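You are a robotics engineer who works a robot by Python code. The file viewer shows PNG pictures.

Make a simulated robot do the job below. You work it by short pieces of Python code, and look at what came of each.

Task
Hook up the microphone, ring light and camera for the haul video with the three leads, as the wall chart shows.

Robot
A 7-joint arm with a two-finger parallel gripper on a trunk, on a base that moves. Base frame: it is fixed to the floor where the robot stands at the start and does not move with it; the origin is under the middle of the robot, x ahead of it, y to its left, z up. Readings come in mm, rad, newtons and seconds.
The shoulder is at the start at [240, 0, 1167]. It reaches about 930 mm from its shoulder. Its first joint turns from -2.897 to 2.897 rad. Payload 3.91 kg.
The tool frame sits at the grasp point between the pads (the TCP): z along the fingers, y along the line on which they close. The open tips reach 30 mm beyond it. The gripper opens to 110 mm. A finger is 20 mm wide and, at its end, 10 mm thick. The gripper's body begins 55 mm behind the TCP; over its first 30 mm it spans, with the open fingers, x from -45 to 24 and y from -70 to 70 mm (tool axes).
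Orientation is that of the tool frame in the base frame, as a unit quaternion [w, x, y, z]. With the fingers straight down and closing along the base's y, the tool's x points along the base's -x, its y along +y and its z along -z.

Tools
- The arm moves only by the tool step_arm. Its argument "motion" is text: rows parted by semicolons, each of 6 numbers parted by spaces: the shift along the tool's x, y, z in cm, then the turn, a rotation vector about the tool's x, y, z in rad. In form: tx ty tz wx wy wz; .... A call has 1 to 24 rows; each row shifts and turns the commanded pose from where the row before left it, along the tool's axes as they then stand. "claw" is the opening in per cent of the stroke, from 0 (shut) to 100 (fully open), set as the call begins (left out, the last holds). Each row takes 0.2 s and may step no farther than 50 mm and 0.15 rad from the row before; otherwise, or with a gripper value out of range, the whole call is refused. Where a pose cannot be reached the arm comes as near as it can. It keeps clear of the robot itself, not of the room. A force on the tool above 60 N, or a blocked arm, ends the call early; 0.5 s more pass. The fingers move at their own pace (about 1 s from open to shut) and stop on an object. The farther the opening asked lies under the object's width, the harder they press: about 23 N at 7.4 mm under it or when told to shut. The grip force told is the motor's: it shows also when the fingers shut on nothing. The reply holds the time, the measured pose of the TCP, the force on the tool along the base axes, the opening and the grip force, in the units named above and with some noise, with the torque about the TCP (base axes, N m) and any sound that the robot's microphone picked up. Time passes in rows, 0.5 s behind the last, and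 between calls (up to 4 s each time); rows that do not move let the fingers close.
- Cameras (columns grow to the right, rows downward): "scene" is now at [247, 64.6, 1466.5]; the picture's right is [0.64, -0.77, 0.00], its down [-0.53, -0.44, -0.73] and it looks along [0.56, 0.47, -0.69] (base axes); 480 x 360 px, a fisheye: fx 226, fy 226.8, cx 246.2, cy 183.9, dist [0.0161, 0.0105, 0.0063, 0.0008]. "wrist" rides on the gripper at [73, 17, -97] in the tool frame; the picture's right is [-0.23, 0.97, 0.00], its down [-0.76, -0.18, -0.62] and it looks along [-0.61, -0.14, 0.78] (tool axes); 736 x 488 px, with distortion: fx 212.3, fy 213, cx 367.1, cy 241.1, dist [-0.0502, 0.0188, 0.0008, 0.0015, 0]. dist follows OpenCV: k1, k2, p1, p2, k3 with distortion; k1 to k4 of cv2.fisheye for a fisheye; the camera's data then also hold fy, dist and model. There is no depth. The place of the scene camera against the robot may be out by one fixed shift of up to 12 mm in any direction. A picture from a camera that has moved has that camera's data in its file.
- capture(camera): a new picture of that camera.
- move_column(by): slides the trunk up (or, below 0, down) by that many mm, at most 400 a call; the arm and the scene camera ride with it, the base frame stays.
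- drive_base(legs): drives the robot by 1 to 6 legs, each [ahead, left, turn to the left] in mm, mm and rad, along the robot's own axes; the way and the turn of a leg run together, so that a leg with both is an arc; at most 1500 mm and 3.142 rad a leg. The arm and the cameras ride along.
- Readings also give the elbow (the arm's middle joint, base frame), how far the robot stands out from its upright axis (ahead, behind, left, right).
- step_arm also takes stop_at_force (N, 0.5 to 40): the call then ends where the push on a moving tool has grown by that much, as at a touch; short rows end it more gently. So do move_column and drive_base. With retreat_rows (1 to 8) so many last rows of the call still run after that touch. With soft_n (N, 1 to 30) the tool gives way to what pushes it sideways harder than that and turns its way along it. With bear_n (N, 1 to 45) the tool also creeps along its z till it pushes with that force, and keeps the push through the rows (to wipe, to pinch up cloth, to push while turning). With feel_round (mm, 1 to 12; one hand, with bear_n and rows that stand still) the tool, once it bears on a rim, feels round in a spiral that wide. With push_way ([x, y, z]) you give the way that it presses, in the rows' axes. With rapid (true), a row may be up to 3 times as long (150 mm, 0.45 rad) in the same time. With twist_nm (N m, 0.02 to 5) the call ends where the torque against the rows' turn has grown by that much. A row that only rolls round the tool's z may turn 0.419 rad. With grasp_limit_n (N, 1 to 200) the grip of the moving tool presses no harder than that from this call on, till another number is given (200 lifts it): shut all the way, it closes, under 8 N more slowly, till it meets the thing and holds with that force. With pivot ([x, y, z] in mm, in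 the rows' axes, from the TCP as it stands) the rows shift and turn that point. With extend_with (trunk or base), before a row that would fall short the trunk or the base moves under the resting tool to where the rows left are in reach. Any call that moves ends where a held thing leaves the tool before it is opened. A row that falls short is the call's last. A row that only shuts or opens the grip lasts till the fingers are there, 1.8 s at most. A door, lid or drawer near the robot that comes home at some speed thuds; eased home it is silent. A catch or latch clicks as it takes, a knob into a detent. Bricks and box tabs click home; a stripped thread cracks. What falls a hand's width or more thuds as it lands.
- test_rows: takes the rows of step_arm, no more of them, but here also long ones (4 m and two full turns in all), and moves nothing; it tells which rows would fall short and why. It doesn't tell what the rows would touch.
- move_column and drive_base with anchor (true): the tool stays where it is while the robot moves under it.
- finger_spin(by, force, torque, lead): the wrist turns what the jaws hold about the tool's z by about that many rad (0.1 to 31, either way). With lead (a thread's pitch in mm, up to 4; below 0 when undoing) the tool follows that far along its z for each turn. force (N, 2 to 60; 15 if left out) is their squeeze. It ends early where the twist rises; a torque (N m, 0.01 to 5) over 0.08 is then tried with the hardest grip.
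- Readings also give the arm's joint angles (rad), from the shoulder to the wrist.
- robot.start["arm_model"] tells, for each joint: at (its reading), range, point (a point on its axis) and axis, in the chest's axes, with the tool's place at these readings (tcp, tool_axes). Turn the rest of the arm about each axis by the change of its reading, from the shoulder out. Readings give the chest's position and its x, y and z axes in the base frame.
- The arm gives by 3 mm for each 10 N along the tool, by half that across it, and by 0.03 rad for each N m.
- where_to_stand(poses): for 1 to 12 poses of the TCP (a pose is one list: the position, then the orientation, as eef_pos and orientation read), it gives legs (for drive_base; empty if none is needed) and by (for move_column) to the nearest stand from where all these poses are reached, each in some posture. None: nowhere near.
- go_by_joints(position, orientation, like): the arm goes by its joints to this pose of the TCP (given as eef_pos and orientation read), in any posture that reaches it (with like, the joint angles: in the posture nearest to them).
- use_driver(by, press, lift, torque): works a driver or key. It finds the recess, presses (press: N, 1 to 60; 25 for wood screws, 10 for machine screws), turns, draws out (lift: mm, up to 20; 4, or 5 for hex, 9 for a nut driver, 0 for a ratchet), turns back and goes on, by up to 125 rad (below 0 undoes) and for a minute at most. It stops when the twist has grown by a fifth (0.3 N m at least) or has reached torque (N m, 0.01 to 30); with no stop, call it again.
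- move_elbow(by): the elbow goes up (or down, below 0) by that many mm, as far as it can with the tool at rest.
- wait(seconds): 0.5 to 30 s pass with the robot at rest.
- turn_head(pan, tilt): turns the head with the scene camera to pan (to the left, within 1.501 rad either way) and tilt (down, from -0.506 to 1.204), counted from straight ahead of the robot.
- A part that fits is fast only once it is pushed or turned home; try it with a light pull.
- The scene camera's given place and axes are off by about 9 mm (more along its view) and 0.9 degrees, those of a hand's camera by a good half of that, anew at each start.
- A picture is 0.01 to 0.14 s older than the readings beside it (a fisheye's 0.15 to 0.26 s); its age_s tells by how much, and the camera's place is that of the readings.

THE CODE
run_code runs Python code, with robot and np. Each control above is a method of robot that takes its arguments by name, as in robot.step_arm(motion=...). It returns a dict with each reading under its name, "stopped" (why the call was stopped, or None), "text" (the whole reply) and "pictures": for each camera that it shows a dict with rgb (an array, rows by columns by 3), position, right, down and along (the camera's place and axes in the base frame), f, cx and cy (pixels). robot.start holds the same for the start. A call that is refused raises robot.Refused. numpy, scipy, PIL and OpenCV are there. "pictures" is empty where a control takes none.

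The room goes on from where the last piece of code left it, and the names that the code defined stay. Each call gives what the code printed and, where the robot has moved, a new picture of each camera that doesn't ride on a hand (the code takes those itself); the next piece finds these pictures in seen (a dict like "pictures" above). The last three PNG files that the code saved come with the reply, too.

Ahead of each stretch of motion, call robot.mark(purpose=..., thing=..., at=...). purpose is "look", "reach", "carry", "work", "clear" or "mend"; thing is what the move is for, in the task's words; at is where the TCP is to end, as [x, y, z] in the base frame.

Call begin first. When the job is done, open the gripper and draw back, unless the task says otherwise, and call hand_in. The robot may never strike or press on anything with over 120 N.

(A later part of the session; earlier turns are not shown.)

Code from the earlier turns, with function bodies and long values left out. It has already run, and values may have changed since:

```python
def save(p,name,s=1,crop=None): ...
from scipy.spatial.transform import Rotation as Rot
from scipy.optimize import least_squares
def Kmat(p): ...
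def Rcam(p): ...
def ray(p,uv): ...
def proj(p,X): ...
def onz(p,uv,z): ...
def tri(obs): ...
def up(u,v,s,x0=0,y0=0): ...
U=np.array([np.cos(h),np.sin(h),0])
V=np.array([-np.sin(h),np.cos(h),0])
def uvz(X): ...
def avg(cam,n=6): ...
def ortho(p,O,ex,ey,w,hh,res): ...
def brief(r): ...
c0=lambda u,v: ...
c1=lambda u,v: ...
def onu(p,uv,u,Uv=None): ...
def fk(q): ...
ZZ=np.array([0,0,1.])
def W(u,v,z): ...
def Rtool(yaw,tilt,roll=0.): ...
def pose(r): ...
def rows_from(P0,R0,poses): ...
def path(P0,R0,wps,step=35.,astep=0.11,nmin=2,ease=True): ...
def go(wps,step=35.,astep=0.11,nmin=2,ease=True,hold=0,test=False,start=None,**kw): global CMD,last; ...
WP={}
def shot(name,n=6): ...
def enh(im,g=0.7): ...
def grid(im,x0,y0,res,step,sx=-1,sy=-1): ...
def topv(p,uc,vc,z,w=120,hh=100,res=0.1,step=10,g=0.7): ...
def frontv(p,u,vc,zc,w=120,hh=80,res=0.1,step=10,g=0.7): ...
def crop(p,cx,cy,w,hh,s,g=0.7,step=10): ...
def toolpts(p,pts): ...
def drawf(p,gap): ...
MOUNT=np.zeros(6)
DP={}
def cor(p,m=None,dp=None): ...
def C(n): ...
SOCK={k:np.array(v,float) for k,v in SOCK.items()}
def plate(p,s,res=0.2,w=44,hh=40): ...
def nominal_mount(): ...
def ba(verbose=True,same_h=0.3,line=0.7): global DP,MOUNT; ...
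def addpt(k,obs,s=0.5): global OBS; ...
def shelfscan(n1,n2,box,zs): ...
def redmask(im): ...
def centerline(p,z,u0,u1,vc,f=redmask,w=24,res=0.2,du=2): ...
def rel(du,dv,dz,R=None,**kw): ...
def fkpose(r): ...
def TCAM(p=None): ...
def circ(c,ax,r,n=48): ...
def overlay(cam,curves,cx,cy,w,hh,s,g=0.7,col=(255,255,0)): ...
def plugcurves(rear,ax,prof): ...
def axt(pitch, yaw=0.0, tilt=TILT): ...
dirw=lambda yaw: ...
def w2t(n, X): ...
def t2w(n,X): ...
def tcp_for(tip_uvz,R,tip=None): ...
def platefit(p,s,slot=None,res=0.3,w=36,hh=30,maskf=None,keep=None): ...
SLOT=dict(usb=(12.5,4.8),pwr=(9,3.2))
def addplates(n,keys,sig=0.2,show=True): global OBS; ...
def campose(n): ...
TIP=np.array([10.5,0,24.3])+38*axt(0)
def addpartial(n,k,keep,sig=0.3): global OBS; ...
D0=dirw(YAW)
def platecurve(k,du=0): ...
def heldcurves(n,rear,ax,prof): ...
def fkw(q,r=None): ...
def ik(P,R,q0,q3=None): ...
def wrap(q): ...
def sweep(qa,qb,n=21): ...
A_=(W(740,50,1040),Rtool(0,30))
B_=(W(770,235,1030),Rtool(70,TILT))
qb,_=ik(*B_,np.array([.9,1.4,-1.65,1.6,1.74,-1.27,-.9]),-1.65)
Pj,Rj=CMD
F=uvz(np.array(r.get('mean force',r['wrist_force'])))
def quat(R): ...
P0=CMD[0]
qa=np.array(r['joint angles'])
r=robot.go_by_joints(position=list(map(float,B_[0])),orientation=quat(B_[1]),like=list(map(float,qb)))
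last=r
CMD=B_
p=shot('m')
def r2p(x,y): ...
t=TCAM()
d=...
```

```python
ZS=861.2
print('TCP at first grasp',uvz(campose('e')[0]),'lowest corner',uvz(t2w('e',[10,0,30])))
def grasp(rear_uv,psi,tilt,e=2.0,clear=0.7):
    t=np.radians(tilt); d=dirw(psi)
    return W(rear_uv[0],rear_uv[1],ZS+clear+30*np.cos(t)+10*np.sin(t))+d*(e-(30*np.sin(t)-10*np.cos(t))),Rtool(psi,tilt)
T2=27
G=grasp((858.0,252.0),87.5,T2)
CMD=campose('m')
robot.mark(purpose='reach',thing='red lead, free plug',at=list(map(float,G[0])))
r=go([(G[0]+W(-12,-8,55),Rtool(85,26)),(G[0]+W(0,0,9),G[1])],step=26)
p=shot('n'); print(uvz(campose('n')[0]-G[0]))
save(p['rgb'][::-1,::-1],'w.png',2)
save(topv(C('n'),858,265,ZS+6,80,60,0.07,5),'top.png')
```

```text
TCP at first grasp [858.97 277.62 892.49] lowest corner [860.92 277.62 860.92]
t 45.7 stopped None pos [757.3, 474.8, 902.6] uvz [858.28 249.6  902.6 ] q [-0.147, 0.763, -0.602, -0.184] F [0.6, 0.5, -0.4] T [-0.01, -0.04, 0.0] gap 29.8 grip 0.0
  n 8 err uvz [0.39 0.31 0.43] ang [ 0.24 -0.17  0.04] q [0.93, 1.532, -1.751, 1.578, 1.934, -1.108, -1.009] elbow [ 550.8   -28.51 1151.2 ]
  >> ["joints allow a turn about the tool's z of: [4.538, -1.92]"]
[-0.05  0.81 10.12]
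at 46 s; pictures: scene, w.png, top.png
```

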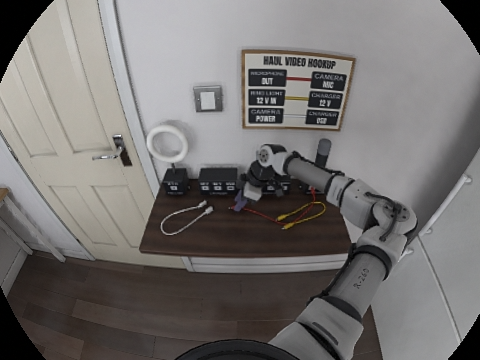

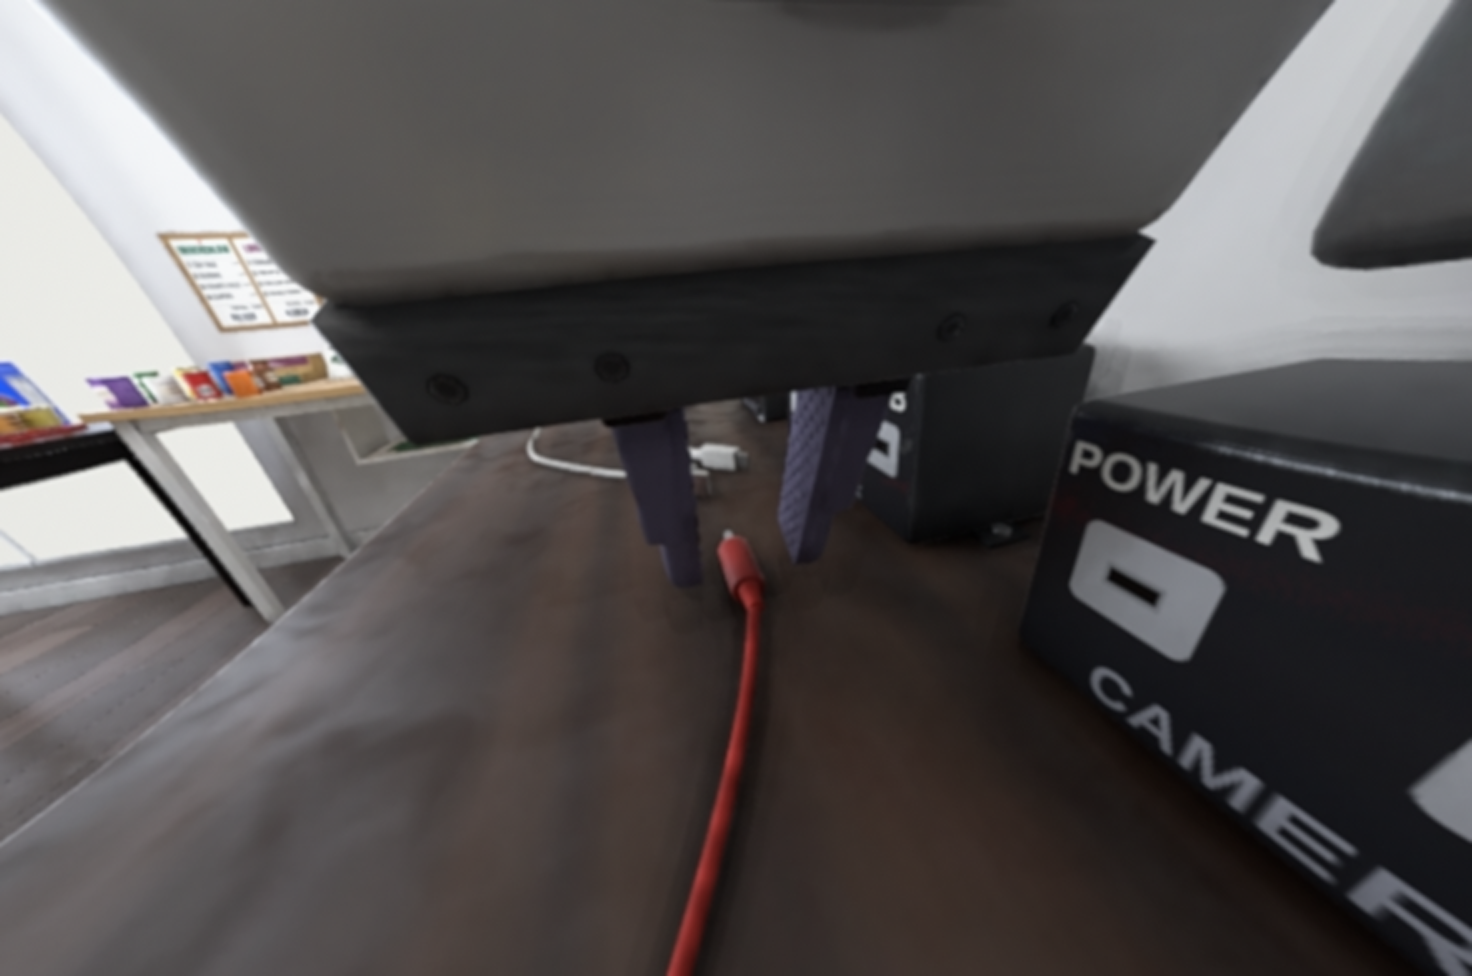

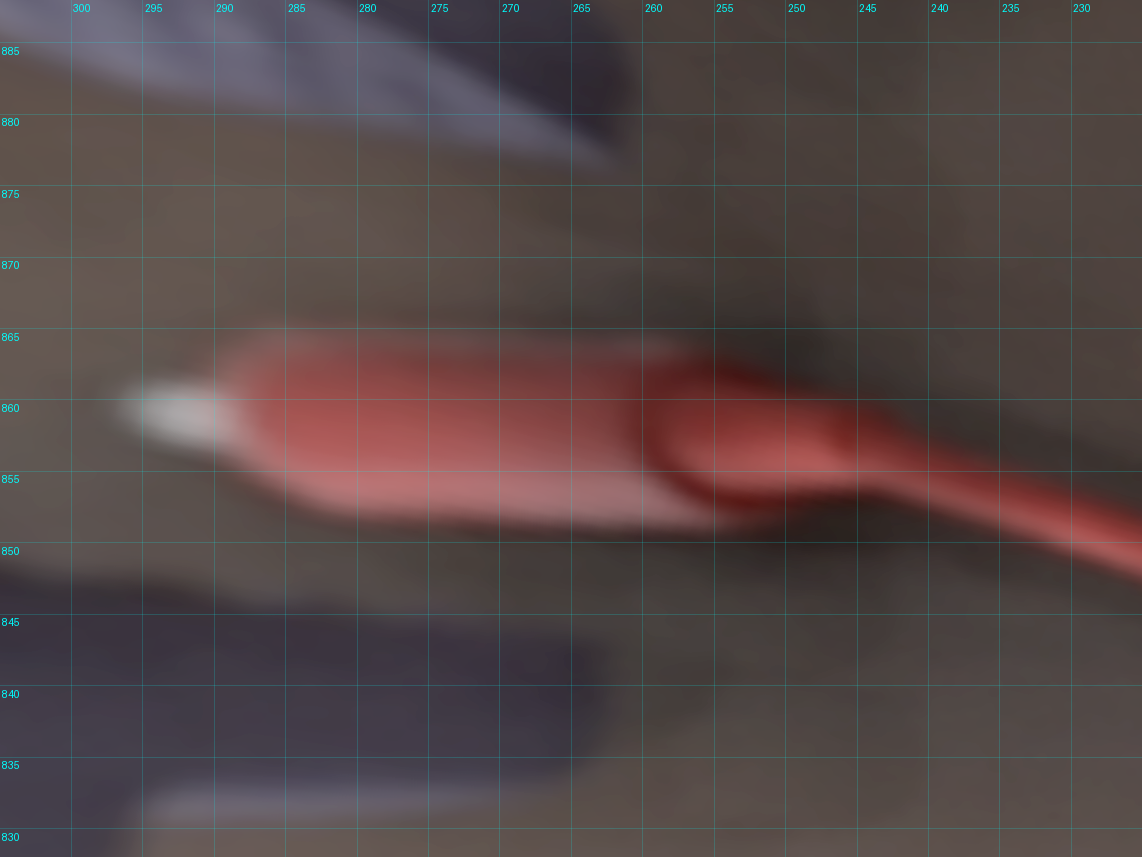

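```python
addplates('n',['pwr']); ba(False); print(DP['n'])
CMD=campose('n')
G=grasp((857.7,252.8),87.5,T2,clear=0.4)
r=go([G],step=2.2,stop_at_force=5)
p=shot('o'); print(uvz(campose('o')[0]-G[0]),uvz(fkpose(last)[0]-G[0]))
r=rel(0,0,0,nmin=1,claw=0)
p=shot('p'); print(uvz(campose('p')[0]-G[0]),uvz(fkpose(last)[0]-G[0]))
RED=[(-11,2.6),(0,6),(26,6),(40,1.75)]
rw=W(857.7,252.8,ZS+5.7)
save(np.hstack([overlay(C(n),plugcurves(rw,dirw(87.5),RED),362,205,60,70,12) for n in 'op']),'w2.png')
print(w2t('o',rw),w2t('p',rw))
```

```text
n pwr [925.35 189.49 895.59] d [ 2.92 -0.02] hole-c [ 0.23 -0.22] [24.4 21.1  4.3] rms 5.0 ok 0.93
[-0.45 -0.45 -0.57  0.   -0.    0.  ]
t 47.3 stopped None pos [757.5, 476.1, 891.2] uvz [858.82 250.8  891.2 ] q [-0.144, 0.764, -0.602, -0.182] F [-0.1, 0.0, -0.5] T [-0.02, -0.03, 0.0] gap 29.8 grip 0.1
  n 6 err uvz [ 1.24  0.7  -1.67] ang [-0.16 -0.04  0.14] q [0.925, 1.52, -1.763, 1.576, 1.913, -1.098, -1.004] elbow [ 554.09  -31.94 1144.6 ]
  >> ["joints allow a turn about the tool's z of: [4.538, -1.92]"]
[ 0.17  0.58 -1.35] [-0.11  1.27 -1.3 ]
t 48.0 stopped None pos [757.6, 476.1, 891.1] uvz [858.92 250.77 891.1 ] q [-0.144, 0.764, -0.602, -0.182] F [-0.3, 1.0, -0.4] T [0.01, 0.03, 0.0] gap 11.1 grip 23.1
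  n 1 err uvz [ 1.34  0.68 -1.77] ang [-0.16 -0.04  0.14] q [0.925, 1.52, -1.763, 1.576, 1.913, -1.098, -1.004] elbow [ 554.09  -31.94 1144.6 ]
  >> ['mean force: [0.07, 0.37, 0.17]', "joints allow a turn about the tool's z of: [4.538, -1.92]"]
[ 0.17  0.58 -1.45] [-0.11  1.27 -1.3 ]
[ 9.15  0.21 22.96] [ 9.1   0.21 22.87]
at 48 s; pictures: scene, w2.png
```

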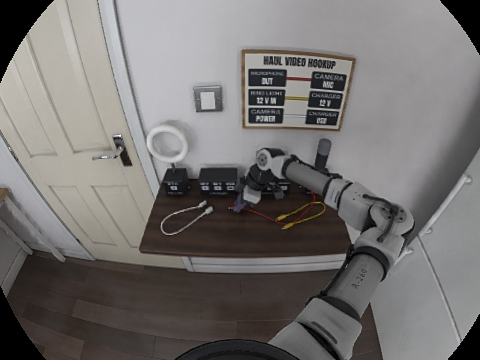

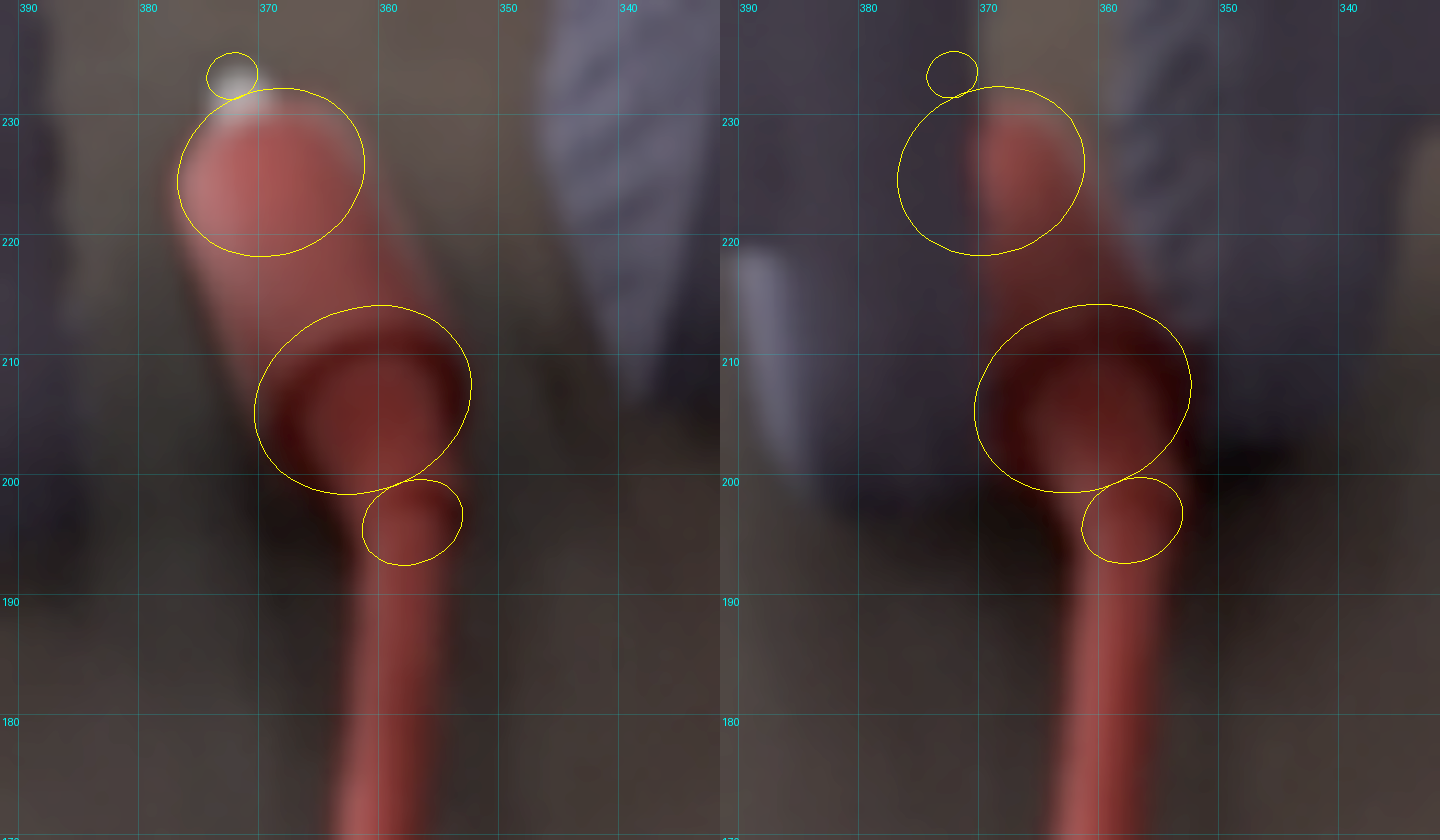

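```python
REAR=np.array([9.6,0,23.85]); AX=axt(0,0,T2); TIP=REAR+40*AX
YAW=-0.4; R0=Rtool(YAW,T2); D0=dirw(YAW)
BODY=np.array([[x,y,z] for x in np.linspace(-45,24,5) for y in np.linspace(-55,55,9) for z in(-55,-75,-100,-135)]+[[x,y,z] for x in(-10,10) for y in(-25,25) for z in(30,0,-30)],float)
def clearance(poses):
    out=[]
    boxes=[((925,1010),(72,208),(860,928)),((920,1010),(104,153),(958,1006)),((945,1010),(90,195),(950,1020)),((925,1010),(262,399),(860,928)),((926,1010),(458,533),(860,928)),((923,1010),(-82,14),(860,928)),((950,1010),(-55,-10),(928,1090)),((950,1010),(410,580),(980,1150))]
    for P,R in poses:
        H=(BODY@R.T+P)@np.array([U,V,ZZ]).T
        out.append(min(np.linalg.norm(np.maximum(0,np.maximum(np.array(b)[:,0]-H,H-np.array(b)[:,1])),axis=1).min() for b in boxes))
    return np.round(out)
CMD=campose('p')
wps=[(W(852,246,922),Rtool(76,T2)),(W(846,198,936),Rtool(36,T2)),(W(858,150,927),Rtool(4,T2)),(tcp_for(SOCK['mic']+[-8,0,0],R0),R0)]
print(clearance(path(*CMD,wps,20,0.11)),clearance([(tcp_for(SOCK['mic']+[14,0,0],R0),R0)]),go(wps,step=20,test=True))
robot.mark(purpose='carry',thing='red lead to camera MIC',at=list(map(float,tcp_for(SOCK['mic']+[14,0,0],R0))))
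r=go(wps,step=20)
p=shot('q')
save(p['rgb'][::-1,::-1],'w.png',2)
save(np.hstack([overlay(C(n),platecurve('mic')+platecurve('ph')+heldcurves(n,REAR,AX,RED),350,222,90,80,8) for n in 'pq']),'w2.png')
```

```text
[22. 31. 34. 38. 43. 45. 44. 41. 35. 31. 33. 37. 40. 42. 43. 44. 39. 29.] [7.] every row is in reach
t 52.1 stopped None pos [802.2, 374.7, 921.6] uvz [874.09 141.04 921.6 ] q [0.229, -0.129, 0.964, 0.028] F [-0.6, 0.6, 0.8] T [0.0, 0.0, 0.01] gap 11.1 grip 23.1
  n 18 err uvz [ 0.41 -0.13 -0.59] ang [-0.29  0.32 -0.3 ] q [1.052, 1.822, -1.941, 1.866, 1.302, -0.846, 0.972] elbow [ 510.69  -51.84 1249.5 ]
  >> ["joints allow a turn about the tool's z of: [2.967, -4.014]"]
at 52 s; pictures: scene, w.png, w2.png
```

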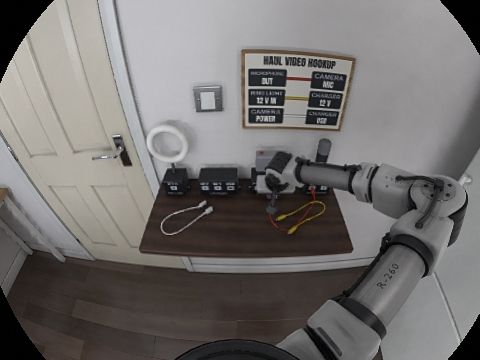

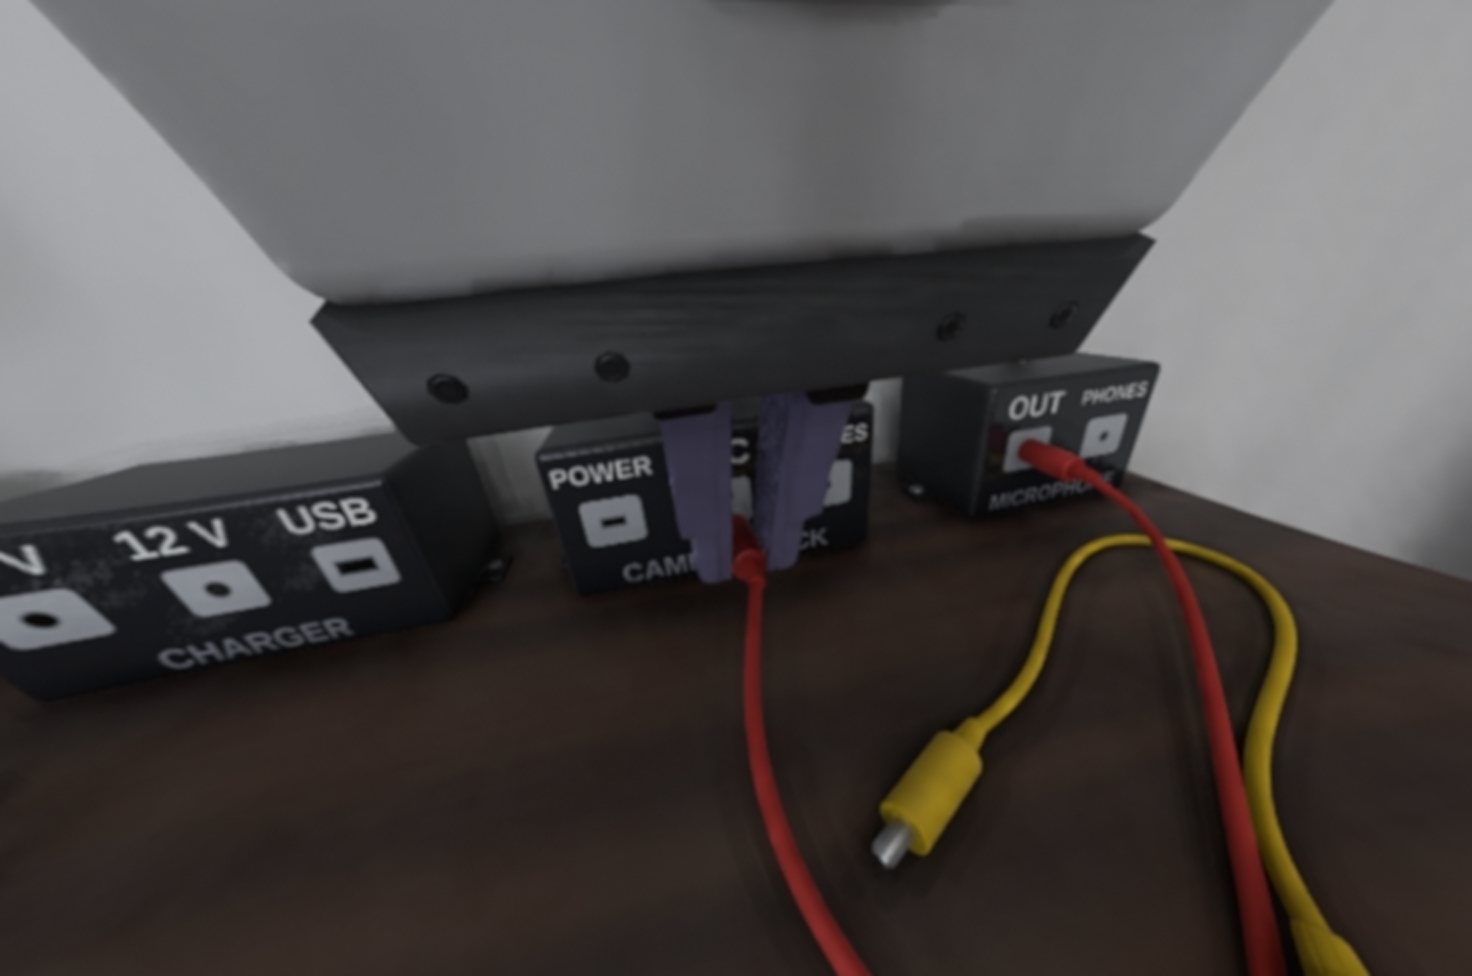

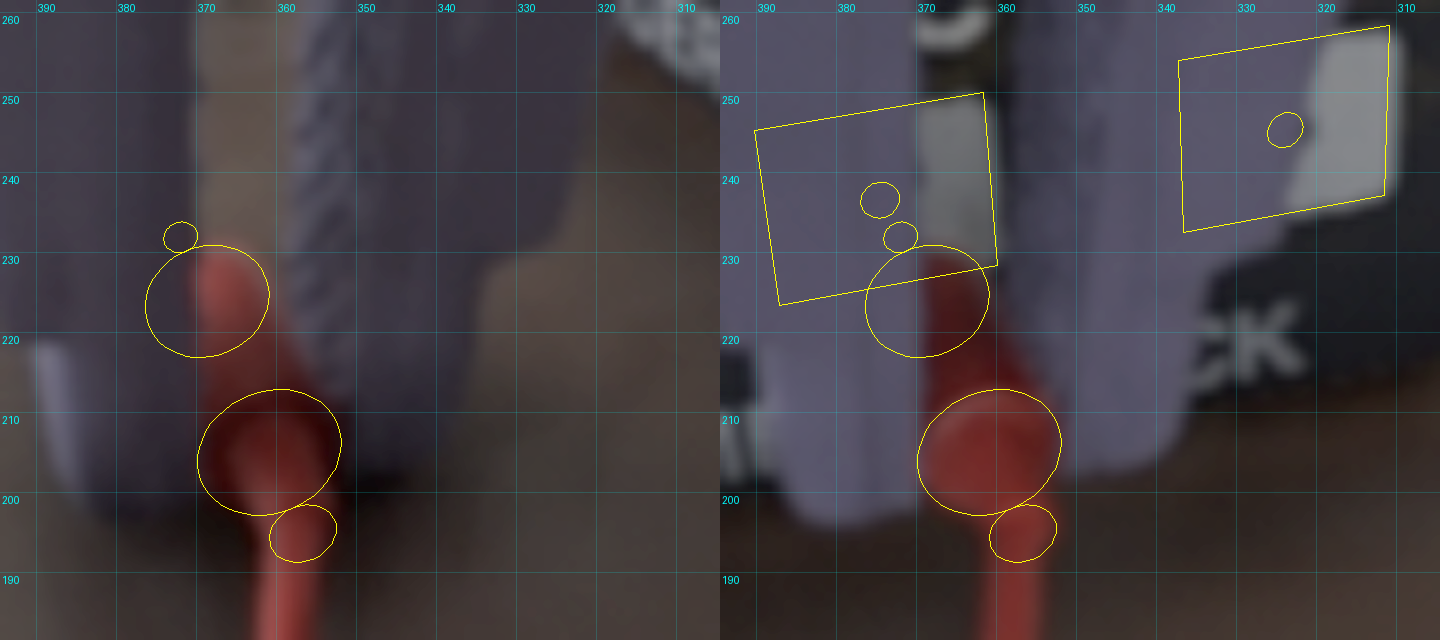

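```python
def register(n,keys,partial=None):
    """pose of one picture from the known socket plates"""
    for it in range(2):
        p=C(n); ob=[]
        for k in keys:
            o=platefit(p,SOCK[k],SLOT.get(k)); o=platefit(p,o['c'],SLOT.get(k)); ob.append((k,proj(p,W(*o['c'])),0.2))
        for k,keep in (partial or {}).items():
            o=platefit(p,SOCK[k],SLOT.get(k),keep=keep); ob.append((k,proj(p,W(*o['c'])),0.35))
        X=np.array([W(*SOCK[o[0]]) for o in ob]); uv=np.array([o[1] for o in ob]); sg=np.array([o[2] for o in ob])[:,None]
        f=lambda d: np.r_[((proj(cor(WP[n],MOUNT,d),X)-uv)/sg).ravel(),d/np.array([.8,.8,.8,.003,.003,.003])]
        s=least_squares(f,np.zeros(6),x_scale=[1,1,1,.005,.005,.005],loss='soft_l1',f_scale=2); DP[n]=s.x
    print('reg',n,s.x[:3],np.degrees(s.x[3:]),'res px',(s.fun[:-6].reshape(-1,2)*sg).round(2).tolist())
def insert(n,k,depth,bias=(0,0),force=18,step=1.4,over=8):
    global CMD
    P,R=campose(n); CMD=(P,R); d=uvz(t2w(n,TIP))-SOCK[k]; ax=uvz(R@AX); print('tip',d,'axis deg',np.degrees(ax[1:]))
    gap=-d[0]; c=W(0,-d[1]+bias[0]-gap*np.radians(YAW),-d[2]+bias[1])
    return go([(P+D0*max(1.5,gap-4)+c,R),(P+D0*(gap+depth+over)+c,R)],step=step,ease=False,stop_at_force=force)
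register('q',['c12','usb','pwr','ph2'],dict(ph=lambda x,y:x>4))
robot.mark(purpose='work',thing='red plug into camera MIC',at=list(map(float,tcp_for(SOCK['mic']+[14,0,0],R0))))
r=insert('q','mic',14,bias=(0,0.4))
p=shot('r'); register('r',['usb','pwr','ph']); print('tip',uvz(t2w('r',TIP))-SOCK['mic'])
save(np.hstack([overlay(C(n),platecurve('mic')+platecurve('ph')+heldcurves(n,REAR,AX,RED),350,222,90,80,8) for n in 'qr']),'w2.png')
```

```text
reg q [0.74 0.12 0.92] [-0.03 -0.01  0.05] res px [[0.0, 0.04], [-0.04, -0.02], [0.01, -0.02], [-0.02, -0.0], [0.29, 0.02]]
tip [-7.89  0.04 -0.22] axis deg [-0.49 -0.34]
t 57.4 stopped stopped in row 22: the force on the tool changed by as much as was asked; the commanded pose now lies on the row's line, as far along as the tool got pos [824.4, 380.4, 922.2] uvz [897.   140.45 922.2 ] q [0.22, -0.13, 0.966, 0.032] F [-4.3, -1.6, -1.5] T [-0.06, 0.11, -0.01] gap 11.1 grip 23.0
  n 22 err uvz [-6.83 -0.71 -0.64] ang [0.44 0.96 0.  ] q [1.004, 1.803, -1.937, 1.77, 1.365, -0.85, 0.901] elbow [ 527.52  -44.56 1239.2 ]
  >> ["joints allow a turn about the tool's z of: [4.189, -3.84]", 'heard: snap', "stopped in row 22: the force on the tool changed by as much as was asked; the commanded pose now lies on the row's line, as far along as the tool got"]
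reg r [-0.26 -0.01  0.17] [0.01 0.   0.03] res px [[0.01, -0.01], [-0.05, 0.04], [0.02, -0.03]]
tip [14.89 -0.04 -0.78]
at 57 s; pictures: scene, w2.png
```

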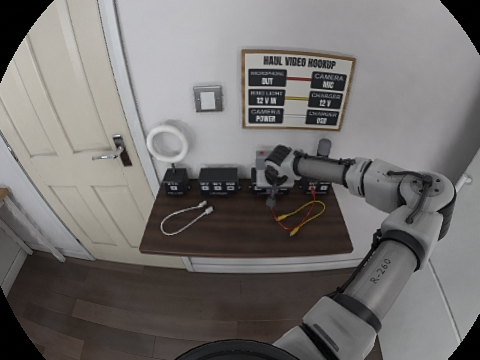

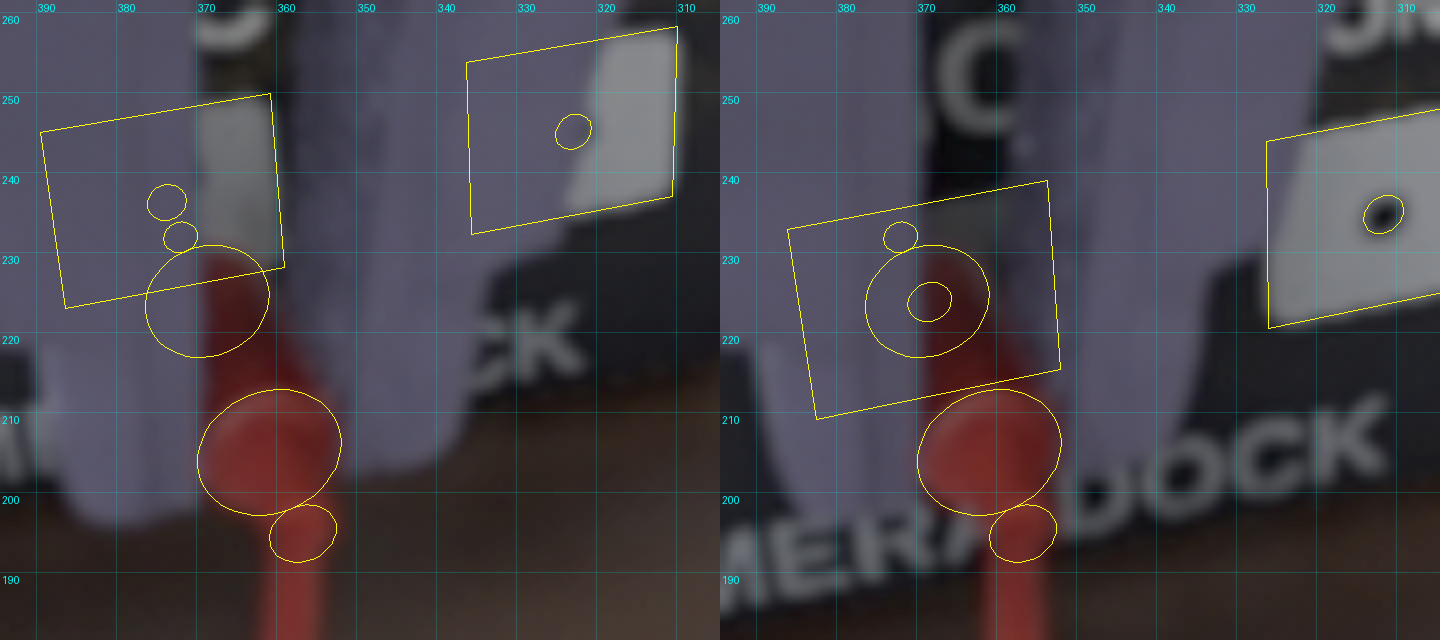

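```python
def pullcheck(n0,n1,k,keys,dist=3.3):
    global CMD
    d0=uvz(t2w(n0,TIP))-SOCK[k]
    CMD=campose(n0); P,R=CMD
    r=go([(P-D0*dist,R)],step=0.6,ease=False,hold=3,stop_at_force=9)
    F=uvz(np.array(r.get('mean force',r['wrist_force']))); shot(n1); register(n1,keys); d1=uvz(t2w(n1,TIP))-SOCK[k]
    print('pull F',F,'tip',d0,'->',d1); CMD=campose(n1)
    return F[0],d0[0]-d1[0]
F,back=pullcheck('r','s','mic',['usb','pwr','ph'])
if back<1.2 and F>1.5:
    robot.mark(purpose='clear',thing='red plug in camera MIC',at=list(map(float,CMD[0]+W(-25,0,45))))
    r=rel(0,0,0,nmin=1,claw=27)
    p=shot('t'); register('t',['usb','c12'])
    save(p['rgb'][::-1,::-1],'w.png',2)
ps4=avg('scene',6)
save(topv(ps4,820,240,867+2,700,340,0.5,50),'top2.png')
```

```text
t 59.3 stopped None pos [824.2, 380.3, 921.9] uvz [896.78 140.41 921.9 ] q [0.226, -0.128, 0.965, 0.033] F [2.7, 1.0, -4.1] T [-0.02, 0.09, 0.0] gap 11.1 grip 22.6
  n 9 err uvz [ 2.99 -0.65 -0.35] ang [-0.01 -0.55 -0.2 ] q [1.009, 1.803, -1.937, 1.78, 1.347, -0.845, 0.915] elbow [ 528.32  -44.68 1241.4 ]
  >> ['mean force: [2.13, 0.69, -4.58]', "joints allow a turn about the tool's z of: [4.189, -3.84]"]
reg s [-0.21  0.29 -0.82] [-0.02  0.05 -0.02] res px [[0.03, -0.02], [-0.02, 0.03], [-0.02, 0.0]]
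pull F [ 2.24  0.08 -4.58] tip [14.89 -0.04 -0.78] -> [14.95 -0.04 -0.71]
t 61.6 stopped None pos [823.3, 380.8, 927.5] uvz [896.05 141.14 927.5 ] q [0.227, -0.129, 0.965, 0.033] F [-0.6, 0.6, -0.1] T [-0.01, 0.02, -0.01] gap 29.8 grip 0.1
  n 1 err uvz [-0.82  0.12  5.62] ang [-0.07 -0.06 -0.1 ] q [1.012, 1.806, -1.929, 1.782, 1.353, -0.85, 0.911] elbow [ 523.02  -47.96 1240.4 ]
  >> ['mean force: [-0.15, 0.01, -0.06]', "joints allow a turn about the tool's z of: [4.189, -3.84]"]
reg t [-0.32 -0.03 -0.  ] [ 0.01 -0.    0.01] res px [[-0.05, -0.03], [0.03, 0.02]]
at 62 s; pictures: scene, w.png, top2.png
```

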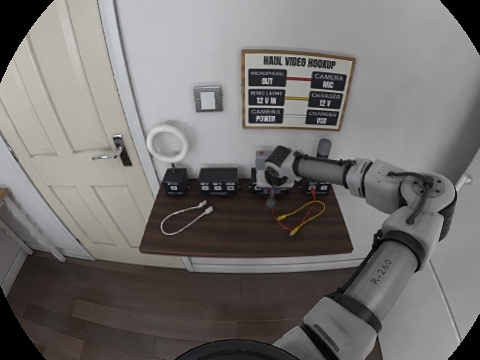

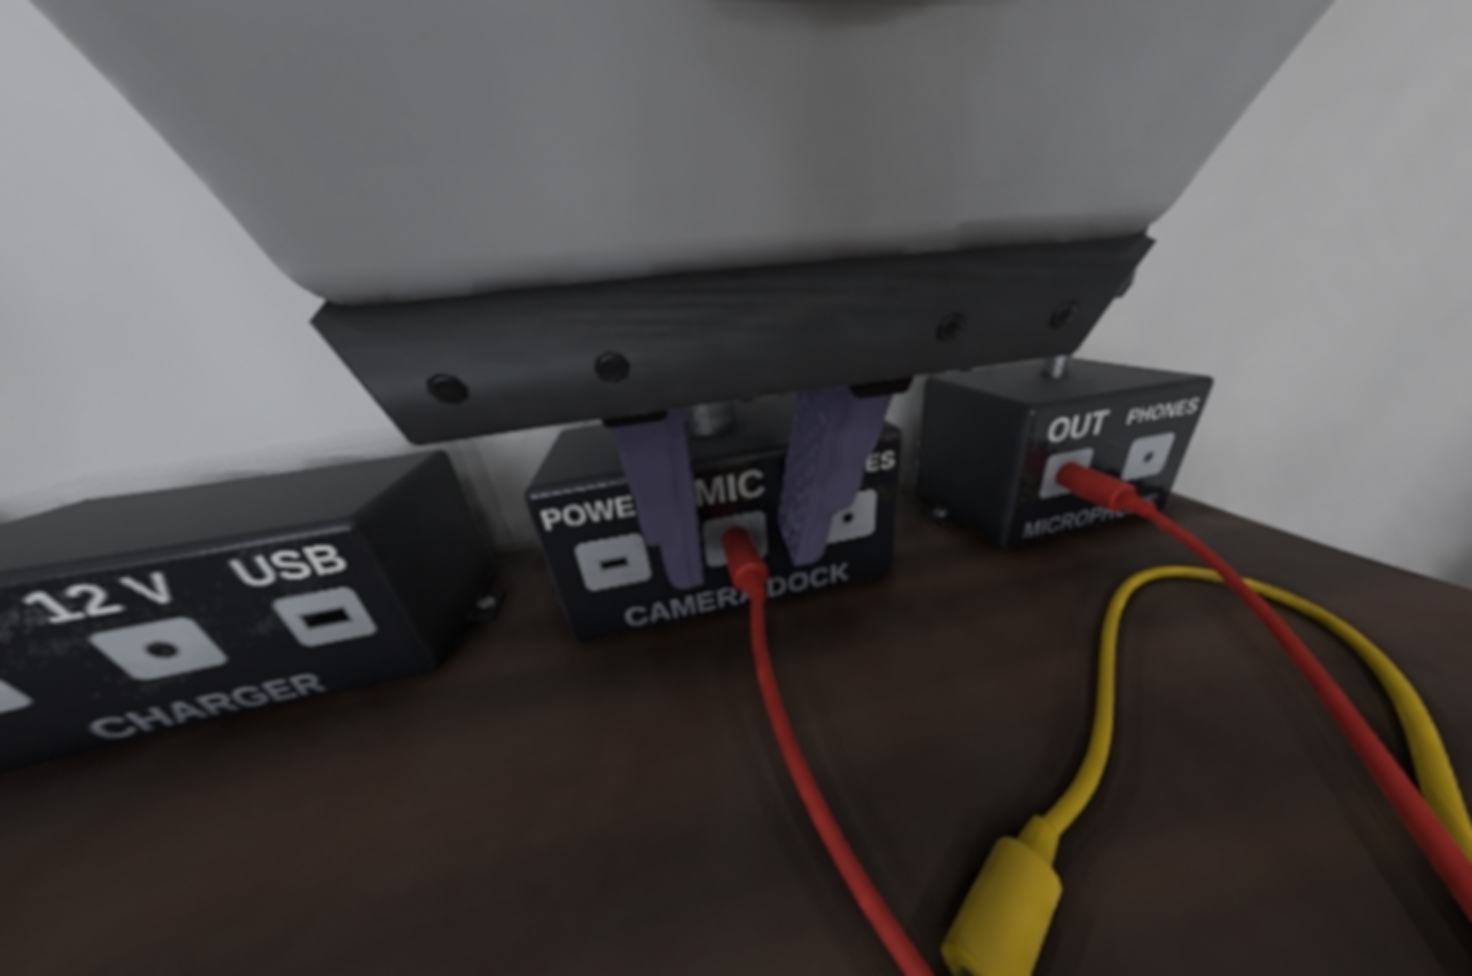

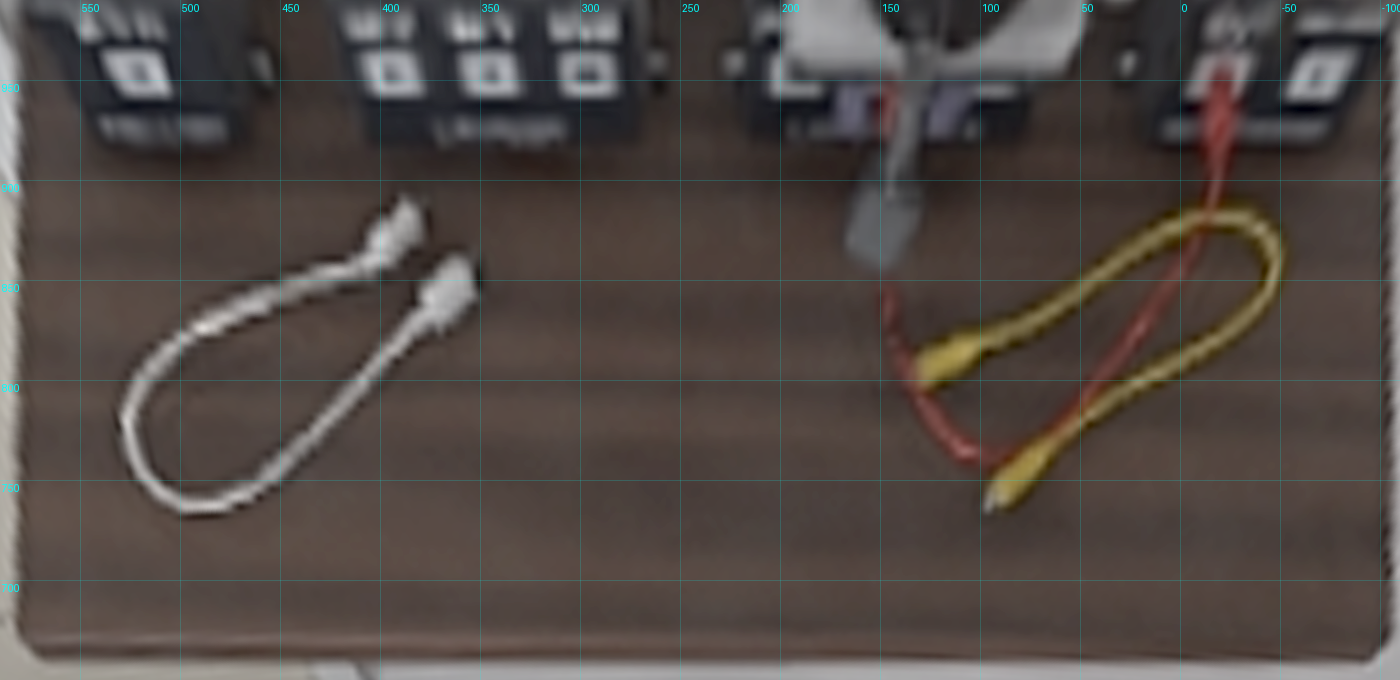

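```python
save(np.hstack([topv(C(n),815,110,ZS+6.5,70,60,0.1,5) for n in 'qt']),'top.png')
save(topv(C('t'),830,70,ZS+6.5,280,180,0.2,10),'top2.png')
```

```text
at 62 s; pictures: top.png, top2.png
```

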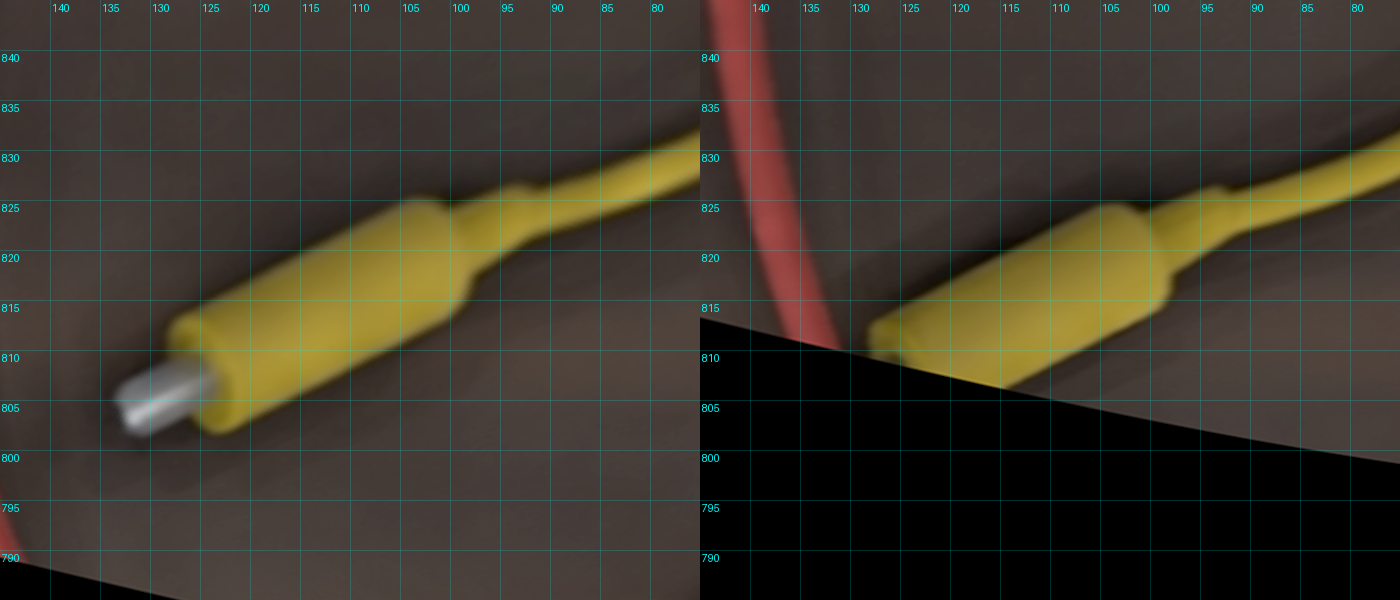

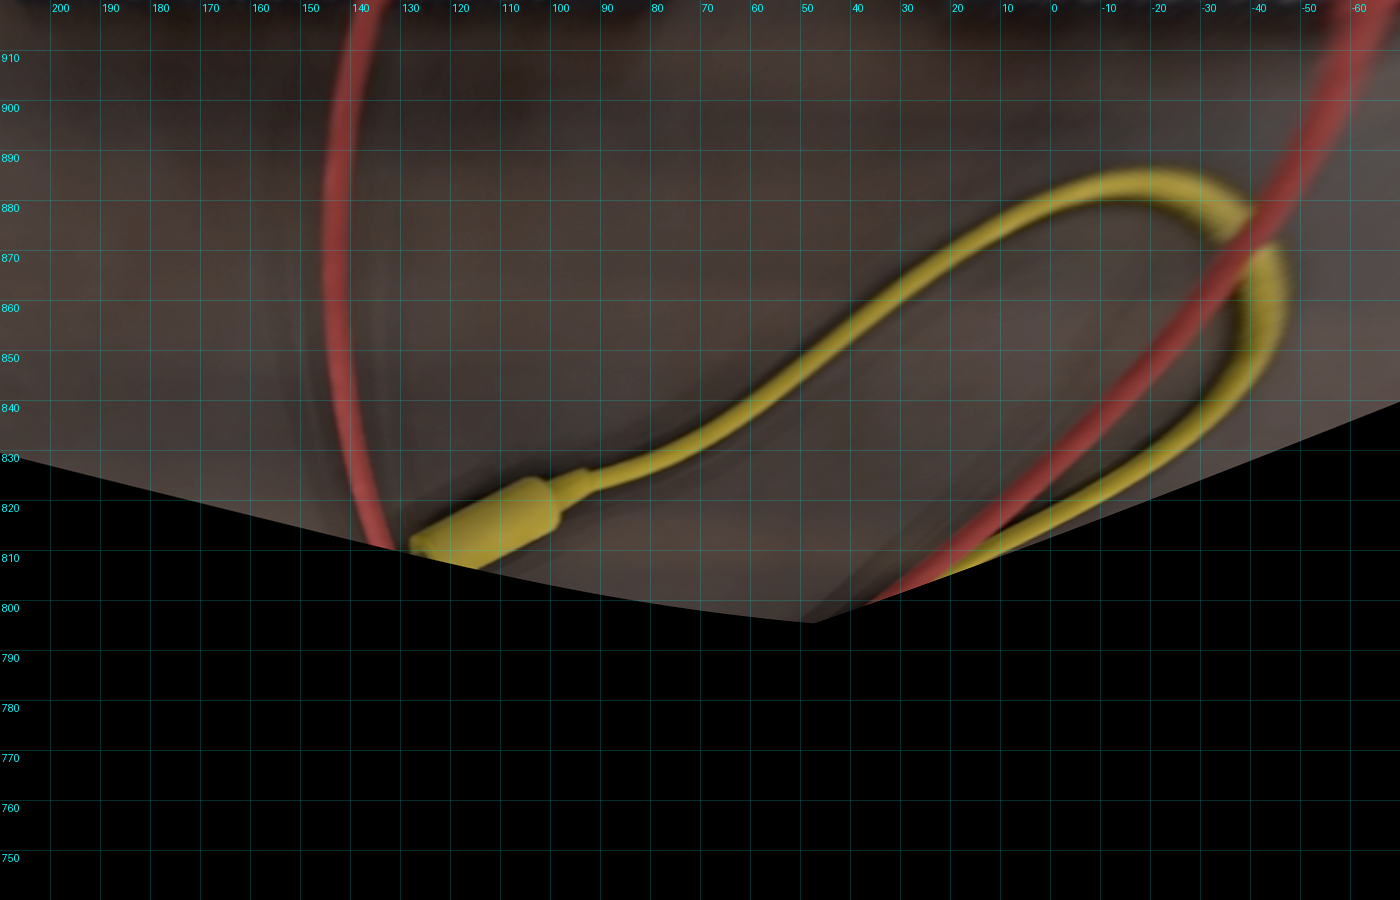

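```python
ZS=860.6; T3=24
YEL=[(-10,2.8),(0,6.5),(26,6.5),(35.5,2.75)]
G=grasp((819.3,101.5),116.9,T3,clear=0.5)
CMD=campose('t'); P0=CMD[0]
wps=[(P0+W(-16,0,22),Rtool(2,27)),(W(842,122,962),Rtool(45,26)),(G[0]+W(2,0,42),Rtool(108,T3)),(G[0]+W(0,0,9),G[1])]
print(clearance(path(*CMD,wps,22,0.125)),go(wps,step=22,astep=0.125,test=True))
robot.mark(purpose='reach',thing='yellow lead, first plug',at=list(map(float,G[0])))
r=go(wps,step=22,astep=0.125)
p=shot('u'); print(uvz(campose('u')[0]-G[0]),uvz(fkpose(last)[0]-G[0]))
save(p['rgb'][::-1,::-1],'w.png',2)
rw=W(819.3,101.5,ZS+6.5)
save(overlay(C('u'),plugcurves(rw,dirw(116.9),YEL),362,205,90,70,12),'w2.png')
```

```text
[14. 20. 24. 28. 32. 37. 39. 39. 39. 38. 37. 37. 37. 38. 39. 40. 41. 41. 40. 39. 38. 36.] every row is in reach
t 67.3 stopped None pos [758.8, 316.9, 898.4] uvz [816.54  97.31 898.4 ] q [-0.085, 0.896, -0.394, -0.188] F [-0.3, -0.6, 1.2] T [0.01, -0.02, 0.01] gap 29.8 grip 0.1
  n 22 err uvz [-3.24 -3.24 -3.17] ang [-0.07 -0.3  -0.3 ] q [1.086, 1.517, -1.726, 1.431, 1.955, -1.466, -1.742] elbow [ 507.1  -60.8 1145.2]
  >> ["joints allow a turn about the tool's z of: [5.236, -1.222]"]
[-3.73 -2.29  6.38] [-3.18 -1.96  6.11]
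at 67 s; pictures: scene, w.png, w2.png
```

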